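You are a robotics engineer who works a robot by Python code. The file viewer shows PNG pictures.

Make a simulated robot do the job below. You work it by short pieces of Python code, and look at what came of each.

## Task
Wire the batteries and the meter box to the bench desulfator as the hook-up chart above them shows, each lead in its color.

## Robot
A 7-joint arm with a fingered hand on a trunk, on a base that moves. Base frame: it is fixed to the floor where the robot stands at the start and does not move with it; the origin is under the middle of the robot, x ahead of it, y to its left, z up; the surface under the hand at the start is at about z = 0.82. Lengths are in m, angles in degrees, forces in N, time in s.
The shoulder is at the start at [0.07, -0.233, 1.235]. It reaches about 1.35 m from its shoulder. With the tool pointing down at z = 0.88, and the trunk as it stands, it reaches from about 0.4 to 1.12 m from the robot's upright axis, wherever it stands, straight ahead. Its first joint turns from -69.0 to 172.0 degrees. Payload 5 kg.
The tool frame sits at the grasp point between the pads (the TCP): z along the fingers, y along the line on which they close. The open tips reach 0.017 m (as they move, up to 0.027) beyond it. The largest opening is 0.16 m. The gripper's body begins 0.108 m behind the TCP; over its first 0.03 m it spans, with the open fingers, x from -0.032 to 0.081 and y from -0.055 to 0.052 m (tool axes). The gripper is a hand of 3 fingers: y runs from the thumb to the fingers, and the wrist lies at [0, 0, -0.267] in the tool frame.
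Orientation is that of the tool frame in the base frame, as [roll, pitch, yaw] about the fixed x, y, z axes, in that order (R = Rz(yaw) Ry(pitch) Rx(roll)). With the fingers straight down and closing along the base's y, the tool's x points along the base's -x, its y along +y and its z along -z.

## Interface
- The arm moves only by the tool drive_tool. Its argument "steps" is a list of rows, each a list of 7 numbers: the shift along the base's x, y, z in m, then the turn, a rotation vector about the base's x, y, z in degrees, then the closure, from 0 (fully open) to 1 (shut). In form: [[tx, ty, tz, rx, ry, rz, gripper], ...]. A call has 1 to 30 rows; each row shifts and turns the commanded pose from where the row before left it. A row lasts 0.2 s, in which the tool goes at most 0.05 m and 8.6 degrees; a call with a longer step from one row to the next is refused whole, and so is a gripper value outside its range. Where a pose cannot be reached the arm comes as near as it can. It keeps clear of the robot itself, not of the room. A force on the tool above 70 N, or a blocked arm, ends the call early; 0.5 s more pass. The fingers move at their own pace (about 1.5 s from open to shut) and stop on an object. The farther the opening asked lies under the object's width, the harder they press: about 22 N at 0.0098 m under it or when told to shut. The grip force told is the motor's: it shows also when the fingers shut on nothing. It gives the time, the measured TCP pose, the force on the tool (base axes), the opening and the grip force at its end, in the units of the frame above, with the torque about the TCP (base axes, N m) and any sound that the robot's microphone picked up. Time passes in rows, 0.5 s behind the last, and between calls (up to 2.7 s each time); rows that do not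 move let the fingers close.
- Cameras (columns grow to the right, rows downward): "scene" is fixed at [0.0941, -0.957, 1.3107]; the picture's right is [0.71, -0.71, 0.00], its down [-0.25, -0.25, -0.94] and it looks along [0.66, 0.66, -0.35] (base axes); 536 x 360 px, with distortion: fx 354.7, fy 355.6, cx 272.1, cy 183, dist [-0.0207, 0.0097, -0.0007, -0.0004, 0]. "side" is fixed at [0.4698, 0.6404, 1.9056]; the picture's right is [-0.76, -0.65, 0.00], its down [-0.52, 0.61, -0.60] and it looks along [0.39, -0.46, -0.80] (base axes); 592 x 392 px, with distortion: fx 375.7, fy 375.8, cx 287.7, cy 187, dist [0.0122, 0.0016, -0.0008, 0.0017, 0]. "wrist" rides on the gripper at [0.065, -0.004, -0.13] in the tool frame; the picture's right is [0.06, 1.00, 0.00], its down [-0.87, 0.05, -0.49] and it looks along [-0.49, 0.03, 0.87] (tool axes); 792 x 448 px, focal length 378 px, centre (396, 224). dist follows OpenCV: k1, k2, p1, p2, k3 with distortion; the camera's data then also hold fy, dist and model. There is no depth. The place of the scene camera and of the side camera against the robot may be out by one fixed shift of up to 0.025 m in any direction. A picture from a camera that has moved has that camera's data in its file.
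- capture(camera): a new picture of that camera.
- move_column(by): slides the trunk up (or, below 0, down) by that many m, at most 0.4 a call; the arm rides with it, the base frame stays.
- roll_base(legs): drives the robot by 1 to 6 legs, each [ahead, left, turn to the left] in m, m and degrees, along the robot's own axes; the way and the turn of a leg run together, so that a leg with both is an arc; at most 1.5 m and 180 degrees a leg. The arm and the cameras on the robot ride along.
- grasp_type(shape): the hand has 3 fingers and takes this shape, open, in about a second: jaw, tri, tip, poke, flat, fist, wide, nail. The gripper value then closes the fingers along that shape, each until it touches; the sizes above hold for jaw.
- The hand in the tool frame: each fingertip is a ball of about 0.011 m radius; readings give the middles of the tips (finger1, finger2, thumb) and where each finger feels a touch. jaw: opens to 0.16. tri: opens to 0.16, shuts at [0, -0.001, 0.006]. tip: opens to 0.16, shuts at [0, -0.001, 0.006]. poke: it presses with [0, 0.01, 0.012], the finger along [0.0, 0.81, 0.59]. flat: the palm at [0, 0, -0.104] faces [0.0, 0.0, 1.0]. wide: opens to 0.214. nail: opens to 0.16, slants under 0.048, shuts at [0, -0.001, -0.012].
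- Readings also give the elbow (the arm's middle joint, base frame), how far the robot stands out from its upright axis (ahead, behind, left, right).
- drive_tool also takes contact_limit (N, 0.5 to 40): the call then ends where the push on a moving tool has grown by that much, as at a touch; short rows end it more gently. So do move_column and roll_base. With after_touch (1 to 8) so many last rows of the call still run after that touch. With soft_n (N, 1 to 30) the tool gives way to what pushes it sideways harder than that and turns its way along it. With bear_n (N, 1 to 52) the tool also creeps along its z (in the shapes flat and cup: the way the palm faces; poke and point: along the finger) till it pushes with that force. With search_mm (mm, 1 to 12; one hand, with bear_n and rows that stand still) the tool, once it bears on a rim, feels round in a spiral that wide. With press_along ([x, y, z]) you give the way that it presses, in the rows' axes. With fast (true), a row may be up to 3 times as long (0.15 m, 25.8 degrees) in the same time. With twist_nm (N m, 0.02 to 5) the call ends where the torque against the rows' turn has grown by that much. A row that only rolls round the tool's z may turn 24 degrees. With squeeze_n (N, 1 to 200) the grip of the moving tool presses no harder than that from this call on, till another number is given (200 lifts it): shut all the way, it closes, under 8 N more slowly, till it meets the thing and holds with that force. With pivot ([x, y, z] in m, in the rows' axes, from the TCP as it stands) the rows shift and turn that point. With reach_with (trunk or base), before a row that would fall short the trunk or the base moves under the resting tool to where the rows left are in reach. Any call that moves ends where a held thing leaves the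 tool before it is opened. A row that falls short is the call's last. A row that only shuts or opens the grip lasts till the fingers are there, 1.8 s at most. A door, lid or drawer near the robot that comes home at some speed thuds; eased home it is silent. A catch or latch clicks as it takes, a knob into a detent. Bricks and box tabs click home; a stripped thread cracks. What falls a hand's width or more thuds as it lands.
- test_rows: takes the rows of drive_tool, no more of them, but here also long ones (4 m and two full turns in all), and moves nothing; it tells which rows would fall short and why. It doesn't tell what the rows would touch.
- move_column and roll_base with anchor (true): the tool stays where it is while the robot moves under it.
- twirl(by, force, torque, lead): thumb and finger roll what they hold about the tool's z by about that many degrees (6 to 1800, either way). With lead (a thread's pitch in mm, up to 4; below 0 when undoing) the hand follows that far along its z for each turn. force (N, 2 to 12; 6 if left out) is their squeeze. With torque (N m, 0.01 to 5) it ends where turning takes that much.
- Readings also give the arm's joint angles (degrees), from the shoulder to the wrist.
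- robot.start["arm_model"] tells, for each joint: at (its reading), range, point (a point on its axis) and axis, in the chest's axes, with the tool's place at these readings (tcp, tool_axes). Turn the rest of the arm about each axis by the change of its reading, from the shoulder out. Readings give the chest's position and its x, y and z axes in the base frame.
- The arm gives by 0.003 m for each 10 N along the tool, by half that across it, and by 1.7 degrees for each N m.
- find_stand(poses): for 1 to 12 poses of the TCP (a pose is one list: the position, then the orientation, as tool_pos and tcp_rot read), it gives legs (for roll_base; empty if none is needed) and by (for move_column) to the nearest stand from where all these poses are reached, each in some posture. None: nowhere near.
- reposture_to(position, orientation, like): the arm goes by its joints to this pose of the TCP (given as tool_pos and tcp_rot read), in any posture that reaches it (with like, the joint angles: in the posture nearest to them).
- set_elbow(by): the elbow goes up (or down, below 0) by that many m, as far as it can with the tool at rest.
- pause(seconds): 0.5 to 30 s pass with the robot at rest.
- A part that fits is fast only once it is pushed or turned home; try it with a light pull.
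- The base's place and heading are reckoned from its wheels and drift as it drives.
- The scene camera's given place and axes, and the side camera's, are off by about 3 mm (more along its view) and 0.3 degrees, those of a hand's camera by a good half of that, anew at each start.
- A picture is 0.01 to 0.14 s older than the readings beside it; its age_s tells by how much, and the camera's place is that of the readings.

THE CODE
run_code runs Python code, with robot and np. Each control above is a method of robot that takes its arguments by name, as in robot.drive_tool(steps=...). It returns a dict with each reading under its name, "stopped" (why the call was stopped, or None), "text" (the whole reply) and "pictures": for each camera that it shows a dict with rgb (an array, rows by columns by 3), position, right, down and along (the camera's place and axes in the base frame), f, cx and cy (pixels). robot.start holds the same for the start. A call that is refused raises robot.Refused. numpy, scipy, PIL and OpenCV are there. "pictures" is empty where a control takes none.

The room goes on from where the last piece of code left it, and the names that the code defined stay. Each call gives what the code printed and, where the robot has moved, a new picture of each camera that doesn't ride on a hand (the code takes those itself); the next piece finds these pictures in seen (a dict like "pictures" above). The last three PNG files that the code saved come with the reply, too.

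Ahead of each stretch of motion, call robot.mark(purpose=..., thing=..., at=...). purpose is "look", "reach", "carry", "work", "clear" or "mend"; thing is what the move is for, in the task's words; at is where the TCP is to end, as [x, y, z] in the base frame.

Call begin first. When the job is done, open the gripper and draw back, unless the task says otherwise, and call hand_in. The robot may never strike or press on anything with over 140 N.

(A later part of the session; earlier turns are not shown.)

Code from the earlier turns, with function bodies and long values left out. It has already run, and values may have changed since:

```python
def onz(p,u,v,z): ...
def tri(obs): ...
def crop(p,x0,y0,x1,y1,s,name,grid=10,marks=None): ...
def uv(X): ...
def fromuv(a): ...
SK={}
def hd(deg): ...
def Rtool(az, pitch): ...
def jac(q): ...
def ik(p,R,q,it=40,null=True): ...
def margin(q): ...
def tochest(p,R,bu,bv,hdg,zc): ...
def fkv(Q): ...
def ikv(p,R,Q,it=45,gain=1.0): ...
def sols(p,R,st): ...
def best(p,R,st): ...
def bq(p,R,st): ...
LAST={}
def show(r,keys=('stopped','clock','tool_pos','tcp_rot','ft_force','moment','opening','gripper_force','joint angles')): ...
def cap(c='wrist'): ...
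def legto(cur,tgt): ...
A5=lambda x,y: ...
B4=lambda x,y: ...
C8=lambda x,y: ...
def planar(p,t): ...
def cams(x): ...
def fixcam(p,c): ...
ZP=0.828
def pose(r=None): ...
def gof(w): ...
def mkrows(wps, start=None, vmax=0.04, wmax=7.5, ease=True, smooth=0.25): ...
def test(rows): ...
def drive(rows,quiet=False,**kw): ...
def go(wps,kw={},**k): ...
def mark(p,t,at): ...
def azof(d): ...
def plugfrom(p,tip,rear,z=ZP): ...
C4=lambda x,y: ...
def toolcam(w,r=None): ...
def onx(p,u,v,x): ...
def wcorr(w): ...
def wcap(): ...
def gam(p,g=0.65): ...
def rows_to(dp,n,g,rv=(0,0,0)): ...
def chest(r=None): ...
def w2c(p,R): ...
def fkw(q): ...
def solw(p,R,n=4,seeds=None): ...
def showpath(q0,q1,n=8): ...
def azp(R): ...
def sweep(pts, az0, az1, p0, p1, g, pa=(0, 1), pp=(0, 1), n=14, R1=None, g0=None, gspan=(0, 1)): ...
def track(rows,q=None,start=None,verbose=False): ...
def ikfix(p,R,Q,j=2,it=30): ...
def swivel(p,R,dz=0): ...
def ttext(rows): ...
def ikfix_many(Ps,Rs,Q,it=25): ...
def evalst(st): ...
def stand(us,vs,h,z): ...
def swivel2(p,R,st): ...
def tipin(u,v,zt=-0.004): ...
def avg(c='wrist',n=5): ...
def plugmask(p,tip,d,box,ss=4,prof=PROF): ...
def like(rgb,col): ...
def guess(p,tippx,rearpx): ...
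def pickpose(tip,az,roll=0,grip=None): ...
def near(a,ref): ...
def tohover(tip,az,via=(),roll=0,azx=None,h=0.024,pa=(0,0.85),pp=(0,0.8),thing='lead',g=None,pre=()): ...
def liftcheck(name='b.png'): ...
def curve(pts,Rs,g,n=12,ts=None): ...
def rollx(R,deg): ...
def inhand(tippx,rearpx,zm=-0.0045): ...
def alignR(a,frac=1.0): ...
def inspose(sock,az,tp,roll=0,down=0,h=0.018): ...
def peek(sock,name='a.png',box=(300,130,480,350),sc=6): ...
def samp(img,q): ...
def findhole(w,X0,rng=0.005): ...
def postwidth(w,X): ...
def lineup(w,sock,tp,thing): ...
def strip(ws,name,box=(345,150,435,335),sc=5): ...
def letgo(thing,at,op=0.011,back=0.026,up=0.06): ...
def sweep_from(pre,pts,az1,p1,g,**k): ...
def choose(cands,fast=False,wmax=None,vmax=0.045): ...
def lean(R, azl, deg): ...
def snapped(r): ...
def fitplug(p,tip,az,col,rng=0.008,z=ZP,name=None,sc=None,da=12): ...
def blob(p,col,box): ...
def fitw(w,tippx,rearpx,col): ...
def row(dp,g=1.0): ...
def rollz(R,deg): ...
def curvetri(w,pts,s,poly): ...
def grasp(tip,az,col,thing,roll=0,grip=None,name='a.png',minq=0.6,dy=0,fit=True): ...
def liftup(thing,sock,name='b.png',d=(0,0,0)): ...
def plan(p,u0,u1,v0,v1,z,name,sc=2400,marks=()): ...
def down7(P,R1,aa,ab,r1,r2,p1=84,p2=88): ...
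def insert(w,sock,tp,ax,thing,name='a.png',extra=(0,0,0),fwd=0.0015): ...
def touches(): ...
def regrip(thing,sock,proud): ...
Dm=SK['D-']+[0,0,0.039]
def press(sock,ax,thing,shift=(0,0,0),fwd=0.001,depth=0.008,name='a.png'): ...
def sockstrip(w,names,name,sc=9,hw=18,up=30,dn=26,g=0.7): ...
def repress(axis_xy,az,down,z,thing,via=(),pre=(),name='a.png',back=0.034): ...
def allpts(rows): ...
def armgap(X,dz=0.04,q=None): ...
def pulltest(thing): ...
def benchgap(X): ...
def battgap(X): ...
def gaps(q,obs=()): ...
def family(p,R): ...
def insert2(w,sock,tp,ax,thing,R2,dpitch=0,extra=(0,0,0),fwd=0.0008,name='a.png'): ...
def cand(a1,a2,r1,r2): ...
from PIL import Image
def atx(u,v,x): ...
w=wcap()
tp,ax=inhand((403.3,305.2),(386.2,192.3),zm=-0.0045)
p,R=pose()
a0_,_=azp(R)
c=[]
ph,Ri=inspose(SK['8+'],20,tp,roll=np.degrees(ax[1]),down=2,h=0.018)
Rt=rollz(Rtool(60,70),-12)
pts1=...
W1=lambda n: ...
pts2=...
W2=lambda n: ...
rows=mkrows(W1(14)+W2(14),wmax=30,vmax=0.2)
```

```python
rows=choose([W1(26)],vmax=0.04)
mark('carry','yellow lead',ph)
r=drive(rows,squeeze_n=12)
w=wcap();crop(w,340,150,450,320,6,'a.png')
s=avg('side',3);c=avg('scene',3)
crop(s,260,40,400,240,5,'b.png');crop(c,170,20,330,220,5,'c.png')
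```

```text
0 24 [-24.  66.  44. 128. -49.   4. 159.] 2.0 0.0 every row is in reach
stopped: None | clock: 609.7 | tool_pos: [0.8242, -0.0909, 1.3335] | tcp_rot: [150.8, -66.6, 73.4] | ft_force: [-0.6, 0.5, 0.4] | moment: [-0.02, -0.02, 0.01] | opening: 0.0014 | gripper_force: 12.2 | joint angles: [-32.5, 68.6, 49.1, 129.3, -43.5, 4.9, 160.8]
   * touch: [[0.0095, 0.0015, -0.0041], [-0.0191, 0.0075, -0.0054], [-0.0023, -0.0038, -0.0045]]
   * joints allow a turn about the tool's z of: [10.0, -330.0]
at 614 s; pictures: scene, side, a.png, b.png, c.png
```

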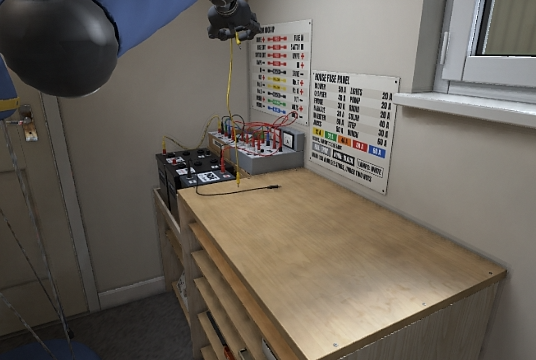

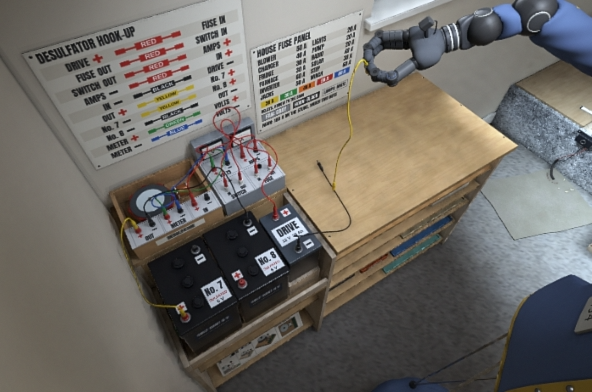

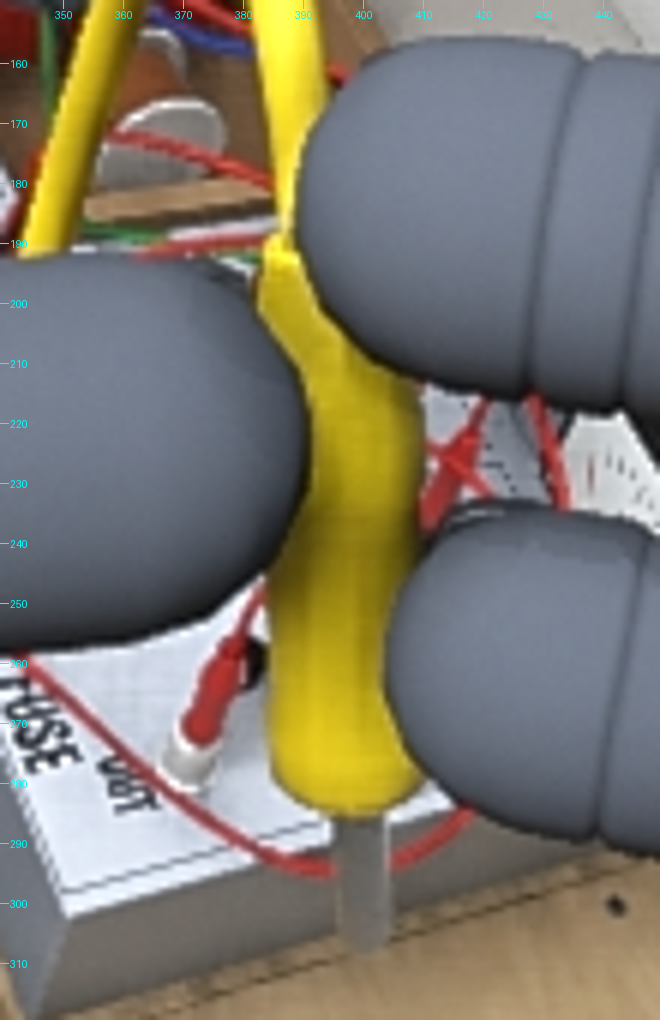

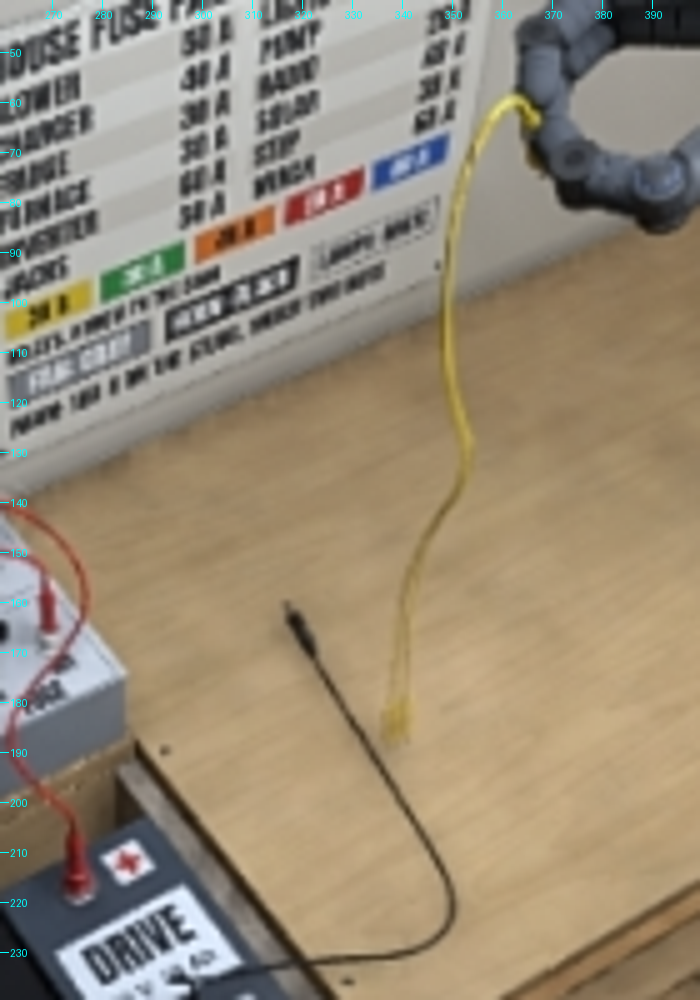

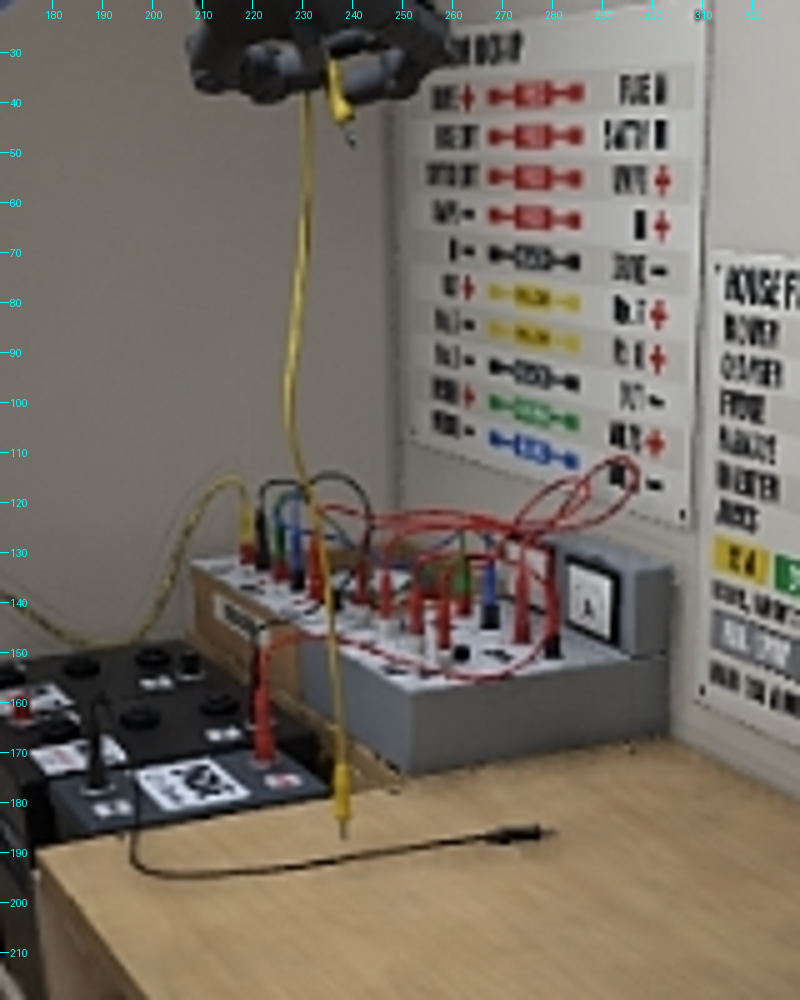

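```python
s=avg('side',3);c=avg('scene',3)
bs=blob(s,'yellow',(325,172,350,195));bc=blob(c,'yellow',(228,172,248,186));print(bs,bc)
X,er=tri([(s,*bs),(c,*bc)]);print(uv(X),er,uv(pose()[0]))
crop(s,310,150,370,240,10,'b.png');crop(c,215,160,285,200,12,'c.png')
plan(s,0.62,1.02,0.05,0.70,0.826,'a.png',sc=1800,marks=[uv(X)[:2]])
```

```text
(np.int64(333), np.int64(185)) (np.int64(237), np.int64(178))
[0.8182 0.1958 0.8714] [0.0021, 0.0021] [0.8125 0.1658 1.3335]
at 614 s; pictures: b.png, c.png, a.png
```

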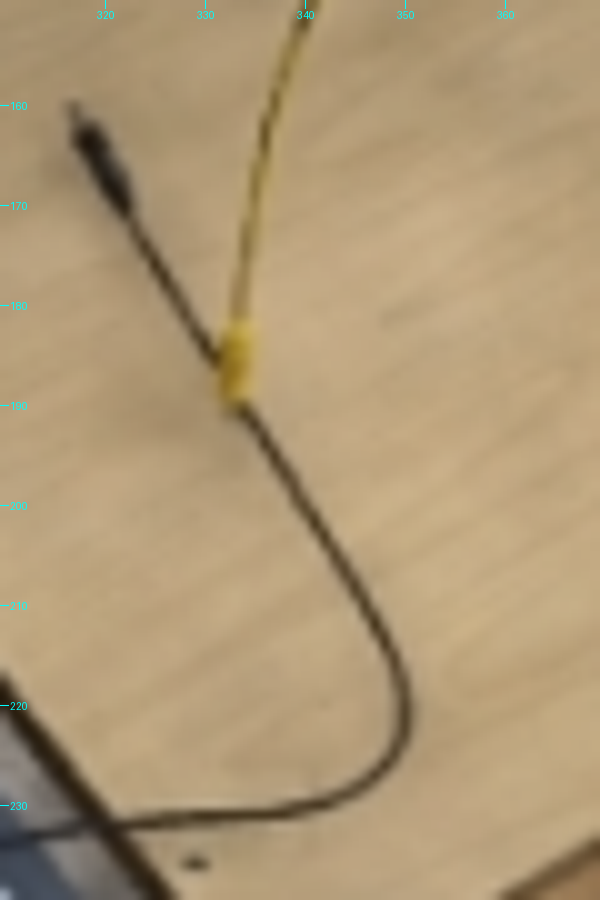

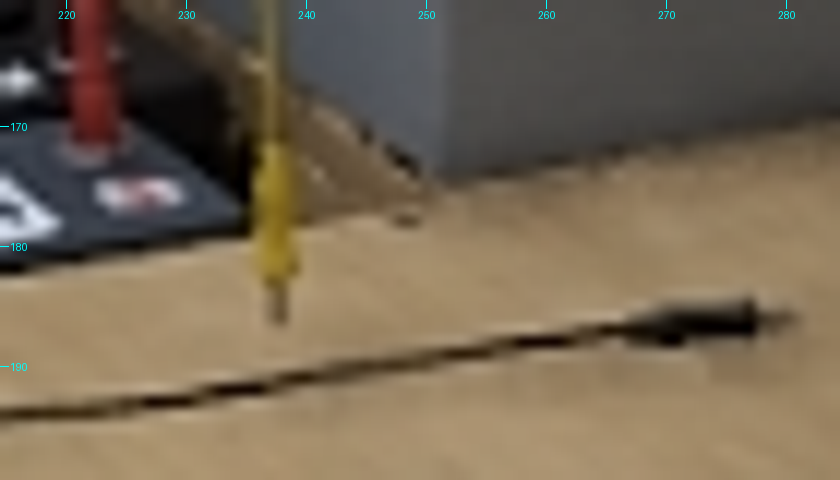

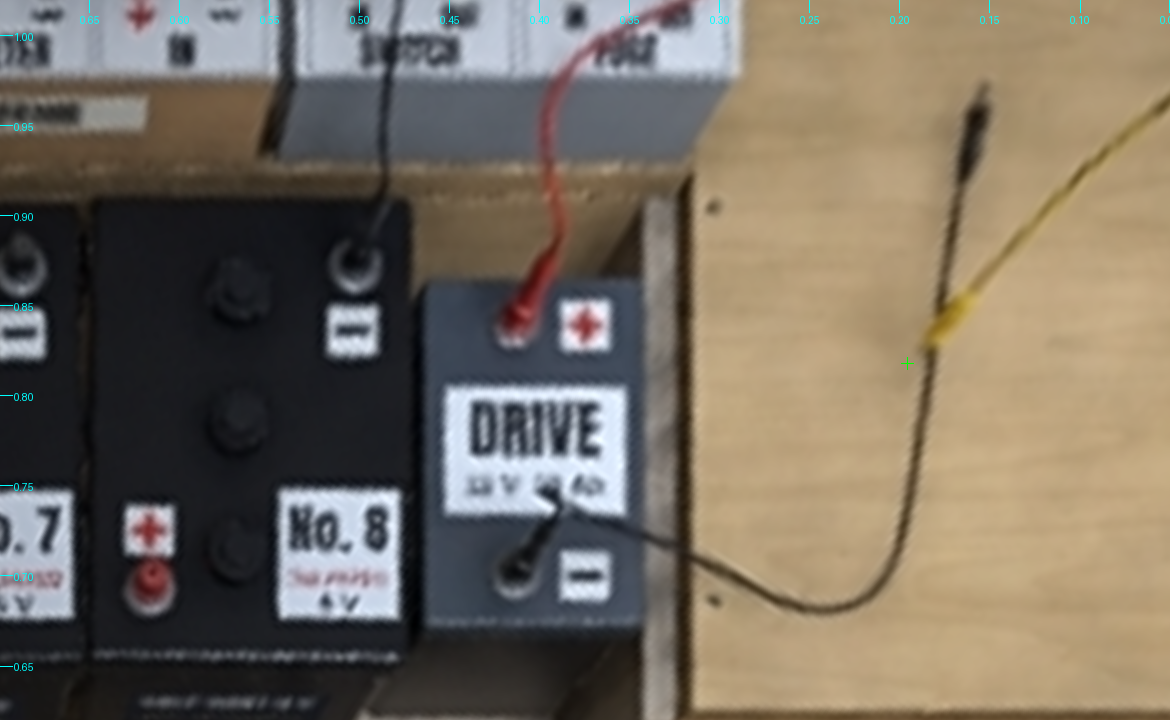

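```python
tp,ax=inhand((400.0,308.0),(387.0,190.7),zm=-0.0047)
ph,Ri=inspose(SK['8+'],20,tp,roll=np.degrees(ax[1]),down=2,h=0.018);print(uv(ph),uv(Ri@ax))
p,R=pose()
A=[(fromuv([0.8135,0.178,1.331]),R,1.0),(fromuv([0.8145,0.189,1.324]),R,1.0),(fromuv([0.8145,0.196,1.313]),R,1.0)]
pts2=[A[-1][0],fromuv([0.812,0.215,1.29]),fromuv([0.803,0.27,1.245]),fromuv([0.78,0.39,1.16]),fromuv([0.735,0.53,1.045]),ph+fromuv([0.003,-0.008,0.05]),ph]
W=curve(pts2,[R,rollz(Rtool(55,76),-10),rollz(Rtool(38,84),-3),Ri,Ri],1.0,n=22,ts=[0,0.25,0.55,0.9,1])
r0=[];pp=p
for x in A: r0+=rows_to(x[0]-pp,1,1.0);pp=x[0]
rows=r0+mkrows(W,start=(pp,R),vmax=0.038,wmax=8)
t=ttext(rows);print(len(rows),t[:200],track(rows))
assert t.startswith('every row is in reach')
mark('carry','yellow lead',ph)
r=drive(rows,squeeze_n=12)
w=peek('8+');Image.fromarray(gam(w,0.8)['rgb']).resize((1584,896),Image.BICUBIC).save('b.png')
print(armgap(Dm))
```

```text
tip [-0.0453  0.0053 -0.0059] skew y 8.8  z -1.8 deg
[0.7005 0.6175 0.9101] [-0.0624 -0.0234 -0.9978]
22 every row is in reach (array([ -3.,   2., -38., 100.,  45.,  -6.,  94.]), np.float64(11.0), np.float64(0.0))
stopped: None | clock: 619.5 | tool_pos: [0.8565, 0.3751, 0.9112] | tcp_rot: [-100.9, -80.9, -77.2] | ft_force: [-1.0, 0.6, -0.2] | moment: [-0.01, -0.04, 0.0] | opening: 0.0017 | gripper_force: 12.5 | joint angles: [0.2, 6.5, -44.4, 99.9, 51.7, -8.7, 97.4]
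   * touch: [[0.0086, 0.0003, -0.0033], [-0.0191, 0.0079, -0.0054], [-0.0027, -0.0037, -0.0048]]
   * joints allow a turn about the tool's z of: [80.0, -280.0]
[array([0.2218, 0.0926, 0.8675]), array([0.358 , 0.496 , 0.8711]), array([0.446 , 0.5276, 0.883 ])]
[np.float64(0.354), np.float64(0.28), np.float64(0.244)]
at 620 s; pictures: scene, side, a.png, b.png
```

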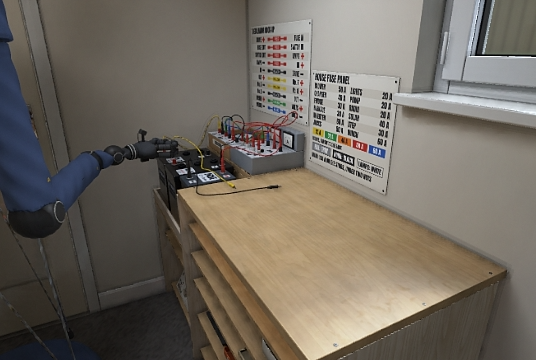

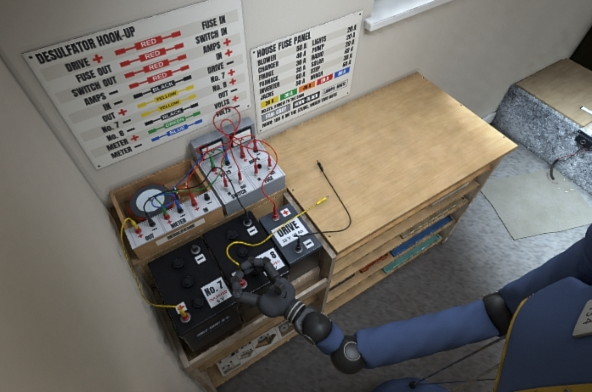

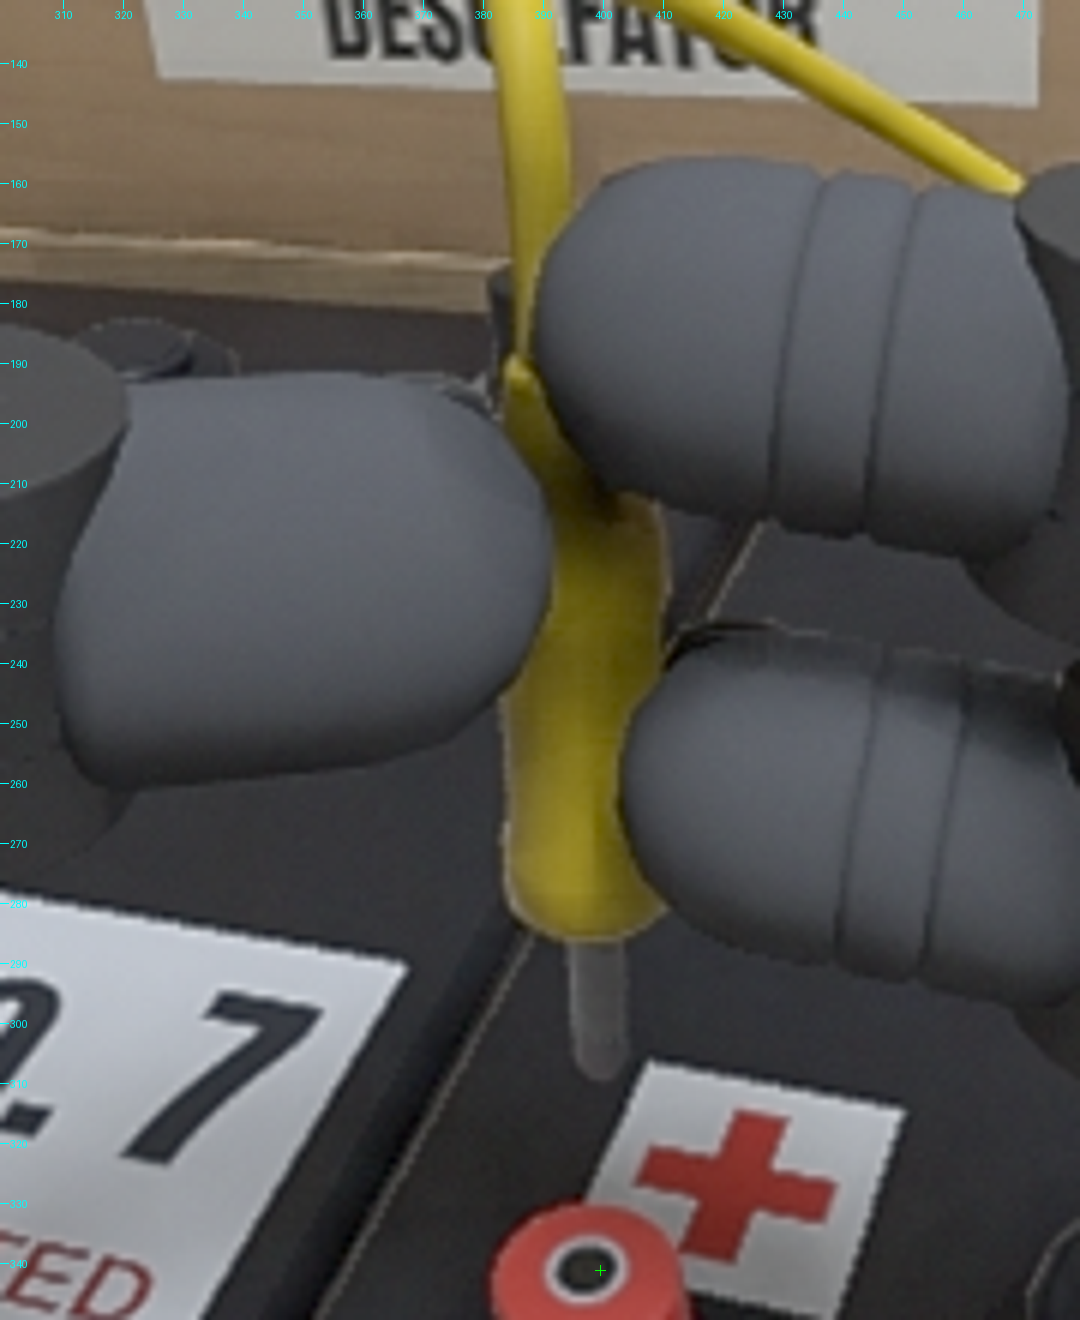

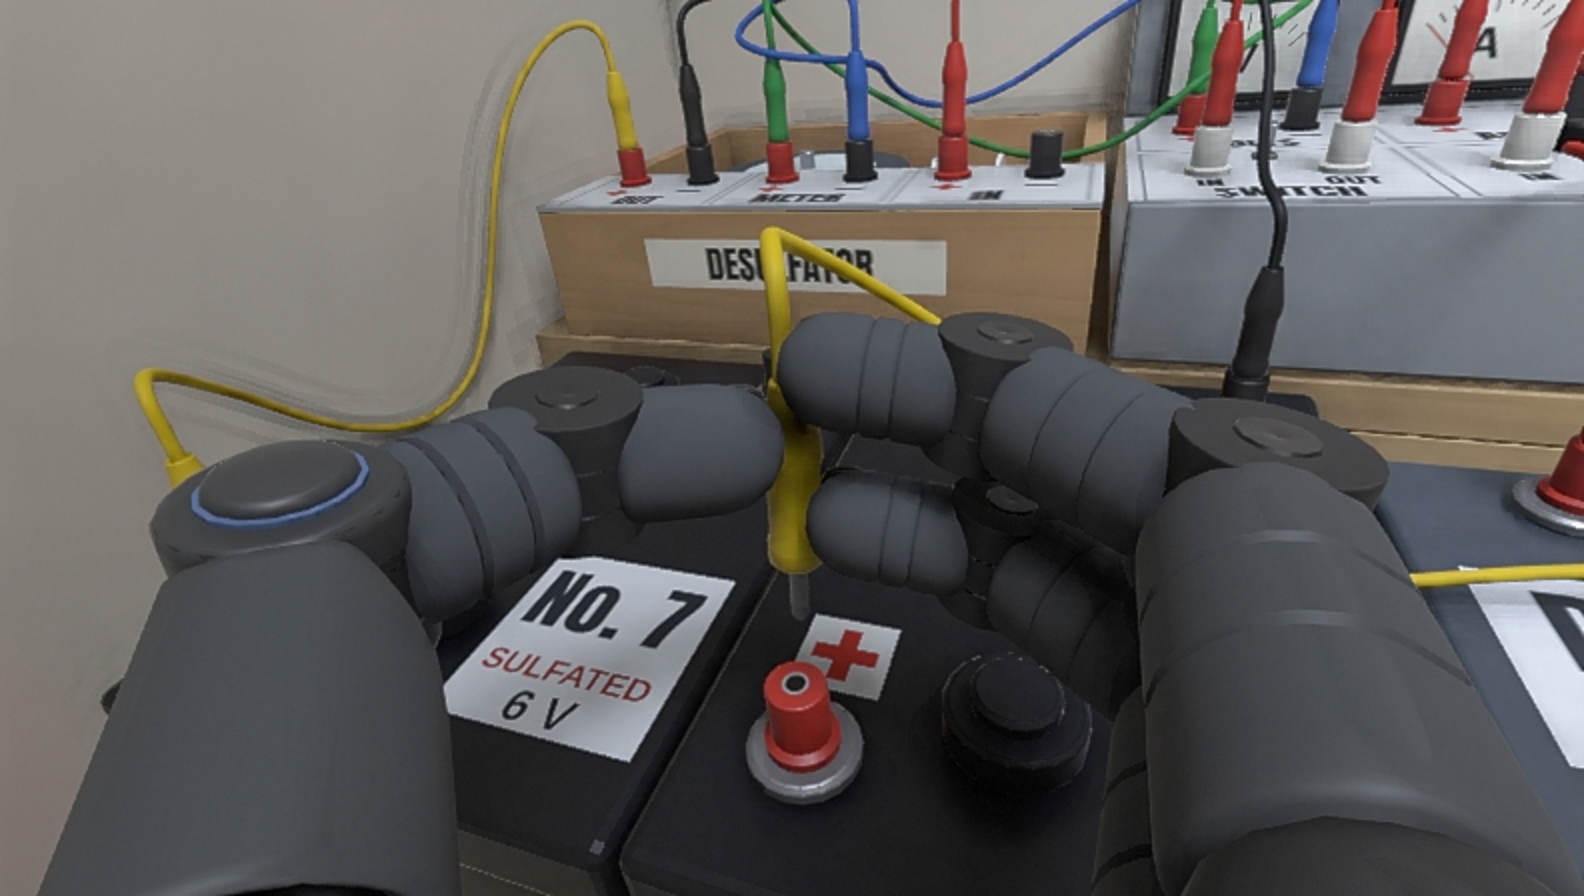

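```python
tp,ax=inhand((399.8,309.2),(388.0,189.8),zm=-0.0045)
aw=w['R']@ax;print('axis uv',uv(aw),'tilt',np.degrees(np.arccos(-aw[2])))
assert np.degrees(np.arccos(-aw[2]))<8
ok=insert(w,'8+',tp,ax,'yellow lead',extra=hd(20)*0.0004,fwd=0.0004)
```

```text
tip [-0.0452  0.0052 -0.0068] skew y 8.3  z -3.4 deg
axis uv [-0.0857 -0.0221 -0.9961] tilt 5.077729090575217
hole [0.1 1.1 0. ] q 73 post [14.96  0.01] 0.55
shift [  0.5   3.  -18.3]
stopped: None | clock: 621.6 | tool_pos: [0.8562, 0.3778, 0.8866] | tcp_rot: [-101.9, -81.0, -76.0] | ft_force: [-1.4, 0.0, 2.0] | moment: [-0.01, 0.01, -0.02] | opening: 0.0002 | gripper_force: 13.6 | joint angles: [0.0, 5.9, -44.1, 96.7, 51.1, -6.7, 99.3]
   * touch: [[0.0093, 0.0013, -0.003], [-0.0203, 0.0078, -0.0053], [-0.0032, -0.0043, -0.0035]]
   * joints allow a turn about the tool's z of: [80.0, -280.0]
stopped: stopped in row 8: the force on the tool changed by as much as was asked; the commanded pose now lies on the row's line, as far along as the tool got | clock: 623.8 | tool_pos: [0.8558, 0.3792, 0.8747] | tcp_rot: [-103.1, -81.3, -74.9] | ft_force: [-1.1, 0.9, 4.4] | moment: [-0.06, -0.02, -0.03] | opening: 0.0004 | gripper_force: 18.0 | joint angles: [0.0, 5.8, -44.3, 95.3, 51.2, -5.9, 100.2]
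   * touch: [[0.0104, 0.0007, -0.0038], [-0.0197, 0.0085, -0.0037], [-0.0025, -0.0041, -0.0056]]
   * joints allow a turn about the tool's z of: [80.0, -280.0]
   * heard: snap
   * stopped in row 8: the force on the tool changed by as much as was asked; the commanded pose now lies on the row's line, as far along as the tool got
SNAP
at 624 s; pictures: scene, side, a.png
```

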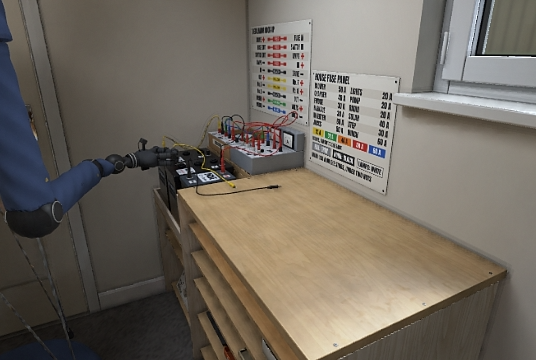

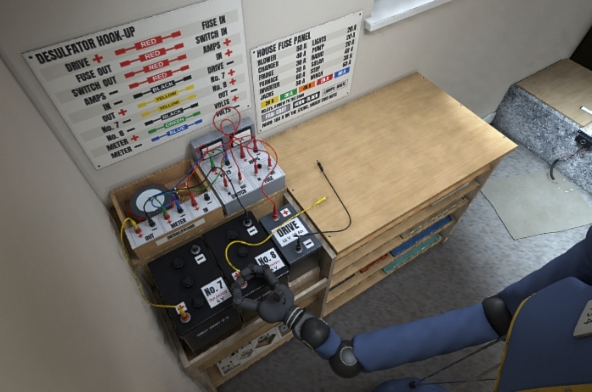

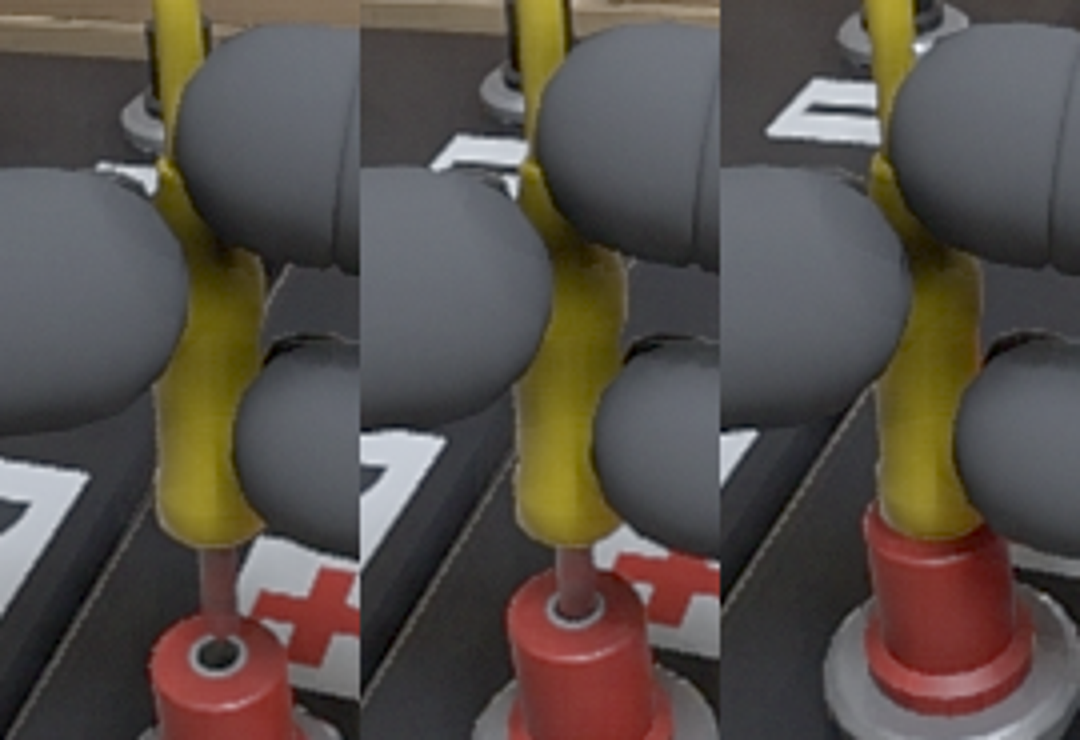

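```python
pulltest('yellow lead');w=wcap();crop(gam(w,0.7),350,240,450,340,7,'c.png')
s=avg('side');c=avg('scene')
crop(s,300,185,340,215,24,'a.png',grid=5);crop(c,215,172,250,197,24,'b.png',grid=5)
```

```text
pull [-1.6, 3.3, 0.7] k 3200 rose 0.0002
at 624 s; pictures: scene, side, c.png, a.png, b.png
```

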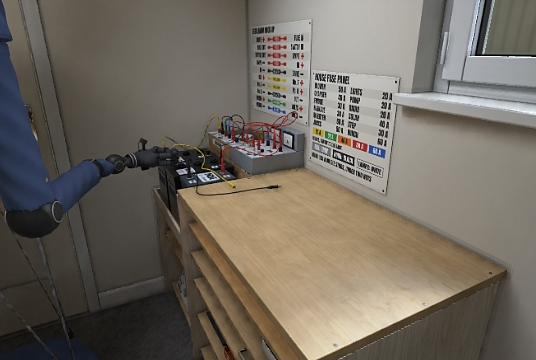

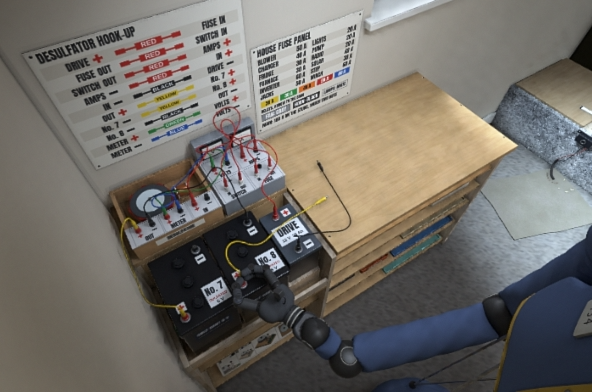

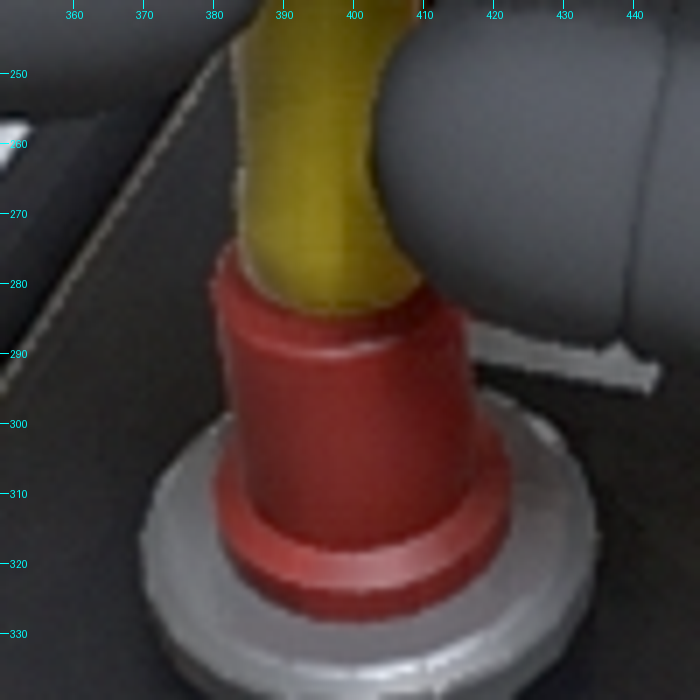

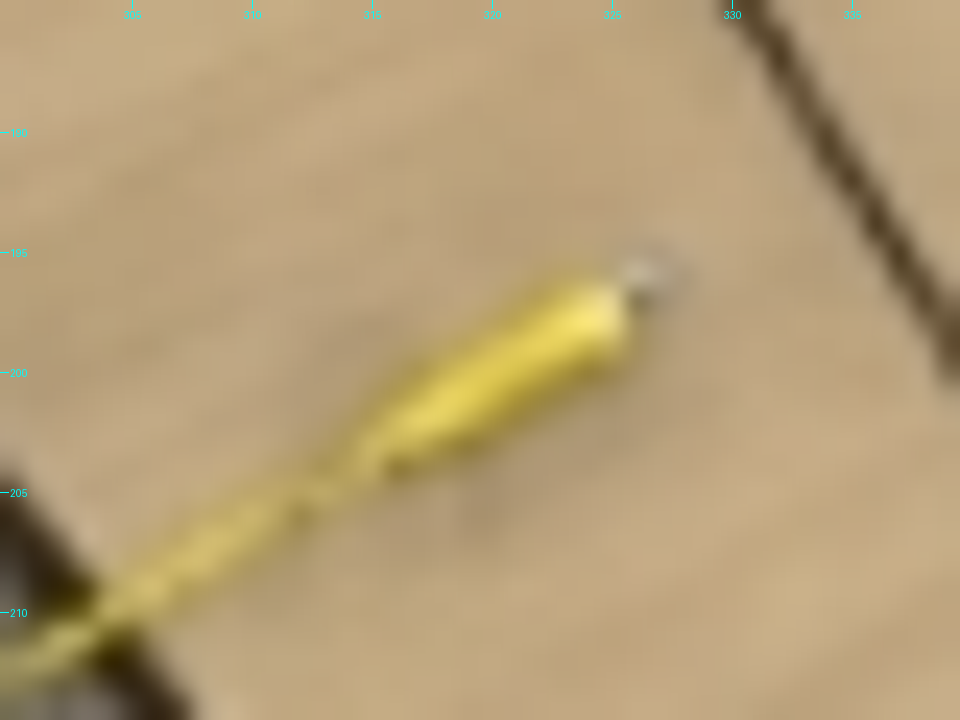

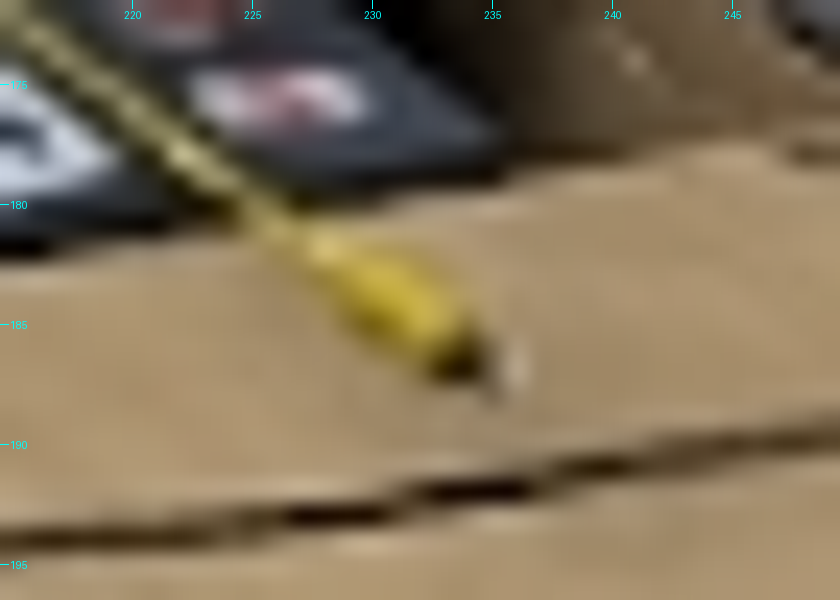

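```python
r=drive(rows_to([0,0,0.0012],1,1.0),quiet=True);print(r['ft_force'],r['tool_pos'],'heard' in r['text'])
T,e1=tri([(s,327.3,195.7),(c,235.5,188)]);Rr,e2=tri([(s,315,203.3),(c,228,181.7)]);print(uv(T),e1,uv(Rr),e2,np.linalg.norm(T-Rr))
g_=guess(s,(327.3,195.7),(315,203.3));print(uv(g_[0]),g_[1])
t,a,q=fitplug(s,g_[0],g_[1],'yellow',rng=0.004,da=6);print('fit',uv(t),round(a,1),q)
print(uv(tri([(s,306,209),(c,220,176)])[0]))
w=wcap();crop(gam(w,0.7),350,240,450,340,7,'c.png')
```

```text
[-0.9, 2.0, -5.5] [0.8556, 0.3788, 0.8751] False
[0.8179 0.2156 0.826 ] [0.0008, 0.0008] [0.8113 0.2726 0.8324] [0.0005, 0.0005] 0.05776347826563906
[0.8178 0.2159 0.828 ] -86.17472971255668
fit [0.8156 0.217  0.828 ] -88.4 0.96
[0.799  0.3171 0.8445]
at 625 s; pictures: scene, side, c.png
```

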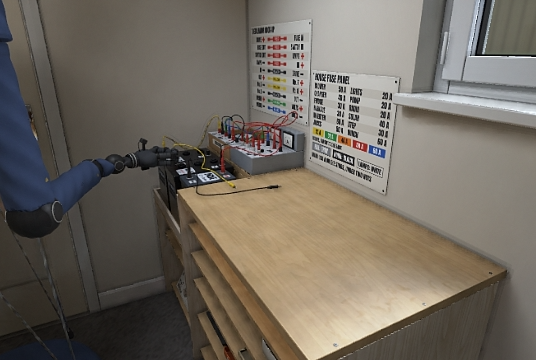

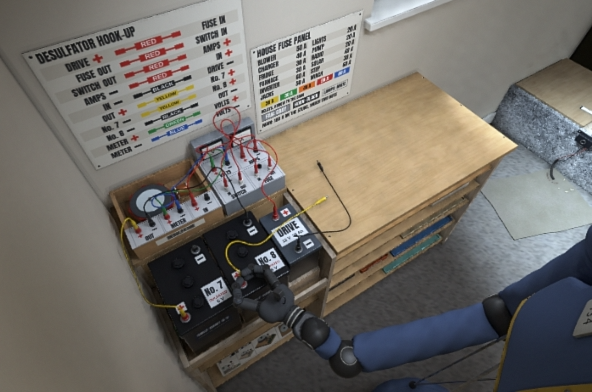

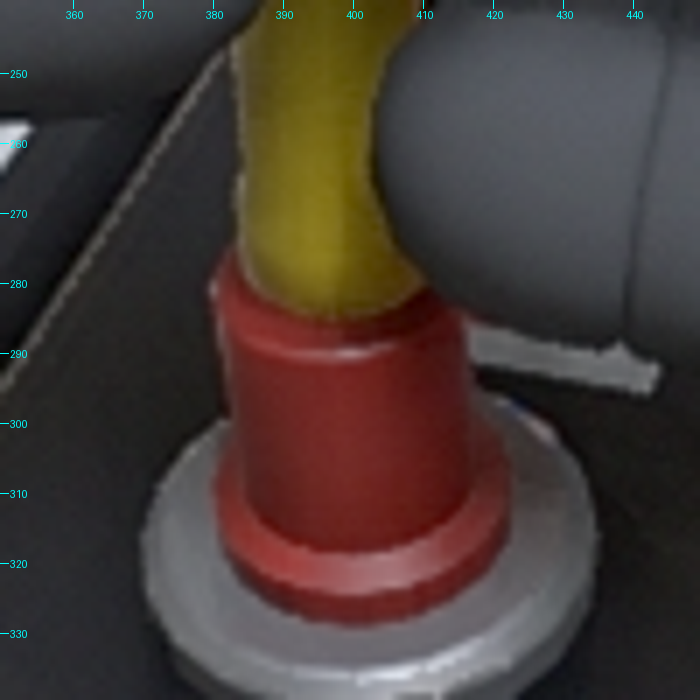

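```python
OPEN=0.019
tY=fromuv([0.8175,0.2162,ZP]);aY=-84.5
pre=letgo('yellow lead',pose()[0]+fromuv([-0.04,-0.015,0.07]),op=0.015,back=0.028,up=0.075)
c=[]
for via,pa,pp in [([[0.69,0.56,1.02],[0.76,0.40,1.04],[0.808,0.275,0.96]],(0.0,0.6),(0.15,0.85)),([[0.69,0.56,1.02],[0.76,0.40,1.04],[0.808,0.275,0.96]],(0.0,0.8),(0.3,0.9)),([[0.69,0.56,1.02],[0.76,0.40,1.04],[0.808,0.275,0.96]],(0.0,0.75),(0.1,0.8))]:
    wps,hv=tohover(tY,aY,via=[fromuv(x) for x in via],pre=pre,pa=pa,pp=pp);c.append(wps)
rows=choose(c);print(uv(hv))
mark('reach','yellow lead',hv)
r=drive(rows)
w=wcap();crop(w,320,90,470,310,5,'b.png')
t_,a_,q=fitplug(w,tY,aY,'yellow',name='a.png',rng=0.006,da=6);print(uv(t_),a_,q)
```

```text
0 23 [  79.   53. -107.   97.  -65.  -10.  154.] 8.5 0.0 every row is in reach
1 22 [  75.   53. -101.   97.  -68.  -11.  153.] 8.5 0.0 every row is in reach
2 22 [  80.   53. -109.   97.  -64.   -9.  155.] 0.0 0.0002 every row is in reach
-> take 1
[0.8141 0.2586 0.846 ]
stopped: None | clock: 630.2 | tool_pos: [0.856, -0.0036, 0.8456] | tcp_rot: [-179.9, -0.2, 77.8] | ft_force: [0.0, -0.1, 0.3] | moment: [-0.03, -0.01, -0.01] | opening: 0.0193 | gripper_force: 0.0 | joint angles: [63.5, 53.9, -83.3, 96.8, -76.6, -17.0, 151.2]
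   * joints allow a turn about the tool's z of: [20.0, -330.0]
[0.8171 0.2173 0.828 ] -87.49773804119569 0.74
at 630 s; pictures: scene, side, b.png, a.png
```

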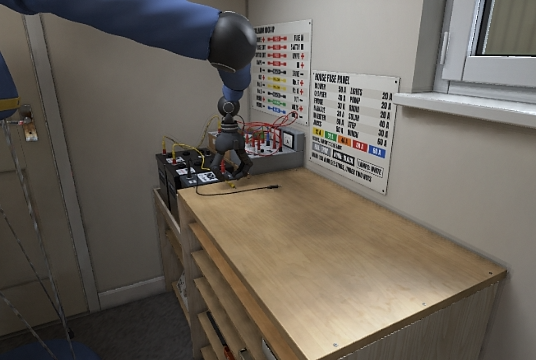

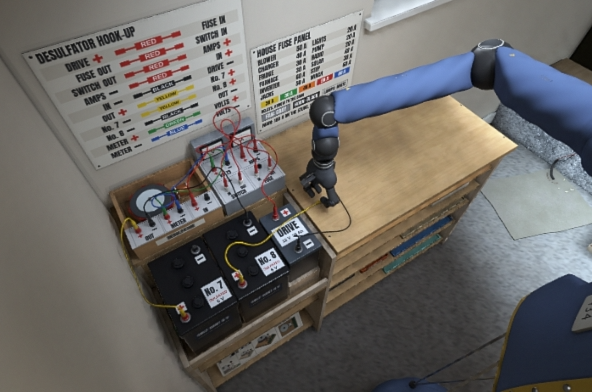

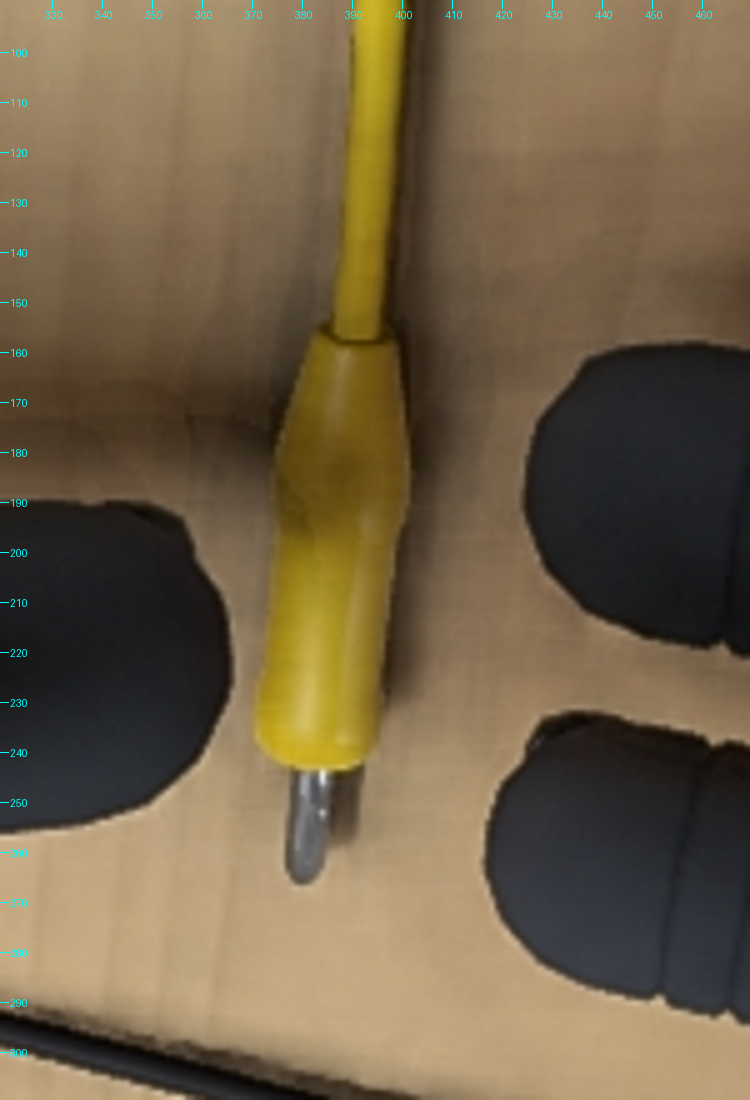

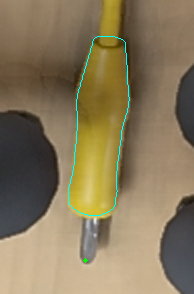

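```python
for zt,zr in [(0.828,0.828),(0.8265,0.831),(0.826,0.8325)]:
    T=onz(w,380,266,zt);Rr=onz(w,391.5,155.7,zr);print(uv(T),uv(Rr),np.linalg.norm(T-Rr),azof((T-Rr)*[1,1,0]/np.linalg.norm((T-Rr)[:2])))
T,e1=tri([(w,380,266),(s,327.3,195.7),(c2:=avg('scene'),235.5,188)]);Rr,e2=tri([(w,391.5,155.7),(s,315,203.3),(c2,228,181.7)]);print(uv(T),e1,uv(Rr),e2)
print(uv(w['p']),uv(w['position']))
```

```text
[0.8177 0.2166 0.828 ] [0.8148 0.2722 0.828 ] 0.055632680577163966 -87.04172521425691
[0.8178 0.2156 0.8265] [0.8147 0.2732 0.831 ] 0.05791440546428963 -86.94444789086357
[0.8178 0.2152 0.826 ] [0.8146 0.2737 0.8325] 0.05897268392613669 -86.9033088058832
[0.8178 0.2155 0.8261] [0.0002, 0.0009, 0.0008] [0.8127 0.2731 0.8318] [0.002, 0.0011, 0.0015]
[0.8183 0.2575 0.8459] [0.8089 0.3231 0.9769]
at 630 s; pictures: none, as the robot has not moved
```

```python
grasp(fromuv([0.8178,0.2165,ZP]),-86.9,'yellow','yellow lead',fit=False)
w=liftup('yellow lead','7-')
```

```text
stopped: None | clock: 633.6 | tool_pos: [0.8542, -0.0019, 0.8201] | tcp_rot: [179.8, 0.0, 75.6] | ft_force: [0.1, 0.0, 3.0] | moment: [-0.03, -0.02, 0.01] | opening: 0.0029 | gripper_force: 5.5 | joint angles: [61.6, 53.1, -83.4, 95.3, -74.7, -18.6, 152.1]
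   * mean force: [0.41, 0.03, 1.08]
   * touch: [[0.0122, 0.0028, -0.0083], [-0.0144, 0.0031, -0.0082], [-0.0008, -0.005, -0.0098]]
   * joints allow a turn about the tool's z of: [20.0, -330.0]
stopped: None | clock: 634.7 | tool_pos: [0.8533, -0.0026, 0.8432] | tcp_rot: [179.8, 0.0, 75.5] | ft_force: [-0.1, -0.5, -0.1] | moment: [-0.02, -0.01, -0.02] | opening: 0.002 | gripper_force: 12.0 | joint angles: [64.5, 53.9, -85.0, 97.3, -75.8, -17.2, 153.9]
   * touch: [[0.0112, 0.0031, -0.0051], [-0.013, 0.0036, -0.0063], [-0.0028, -0.005, -0.007]]
   * joints allow a turn about the tool's z of: [20.0, -330.0]
at 635 s; pictures: scene, side, b.png
```

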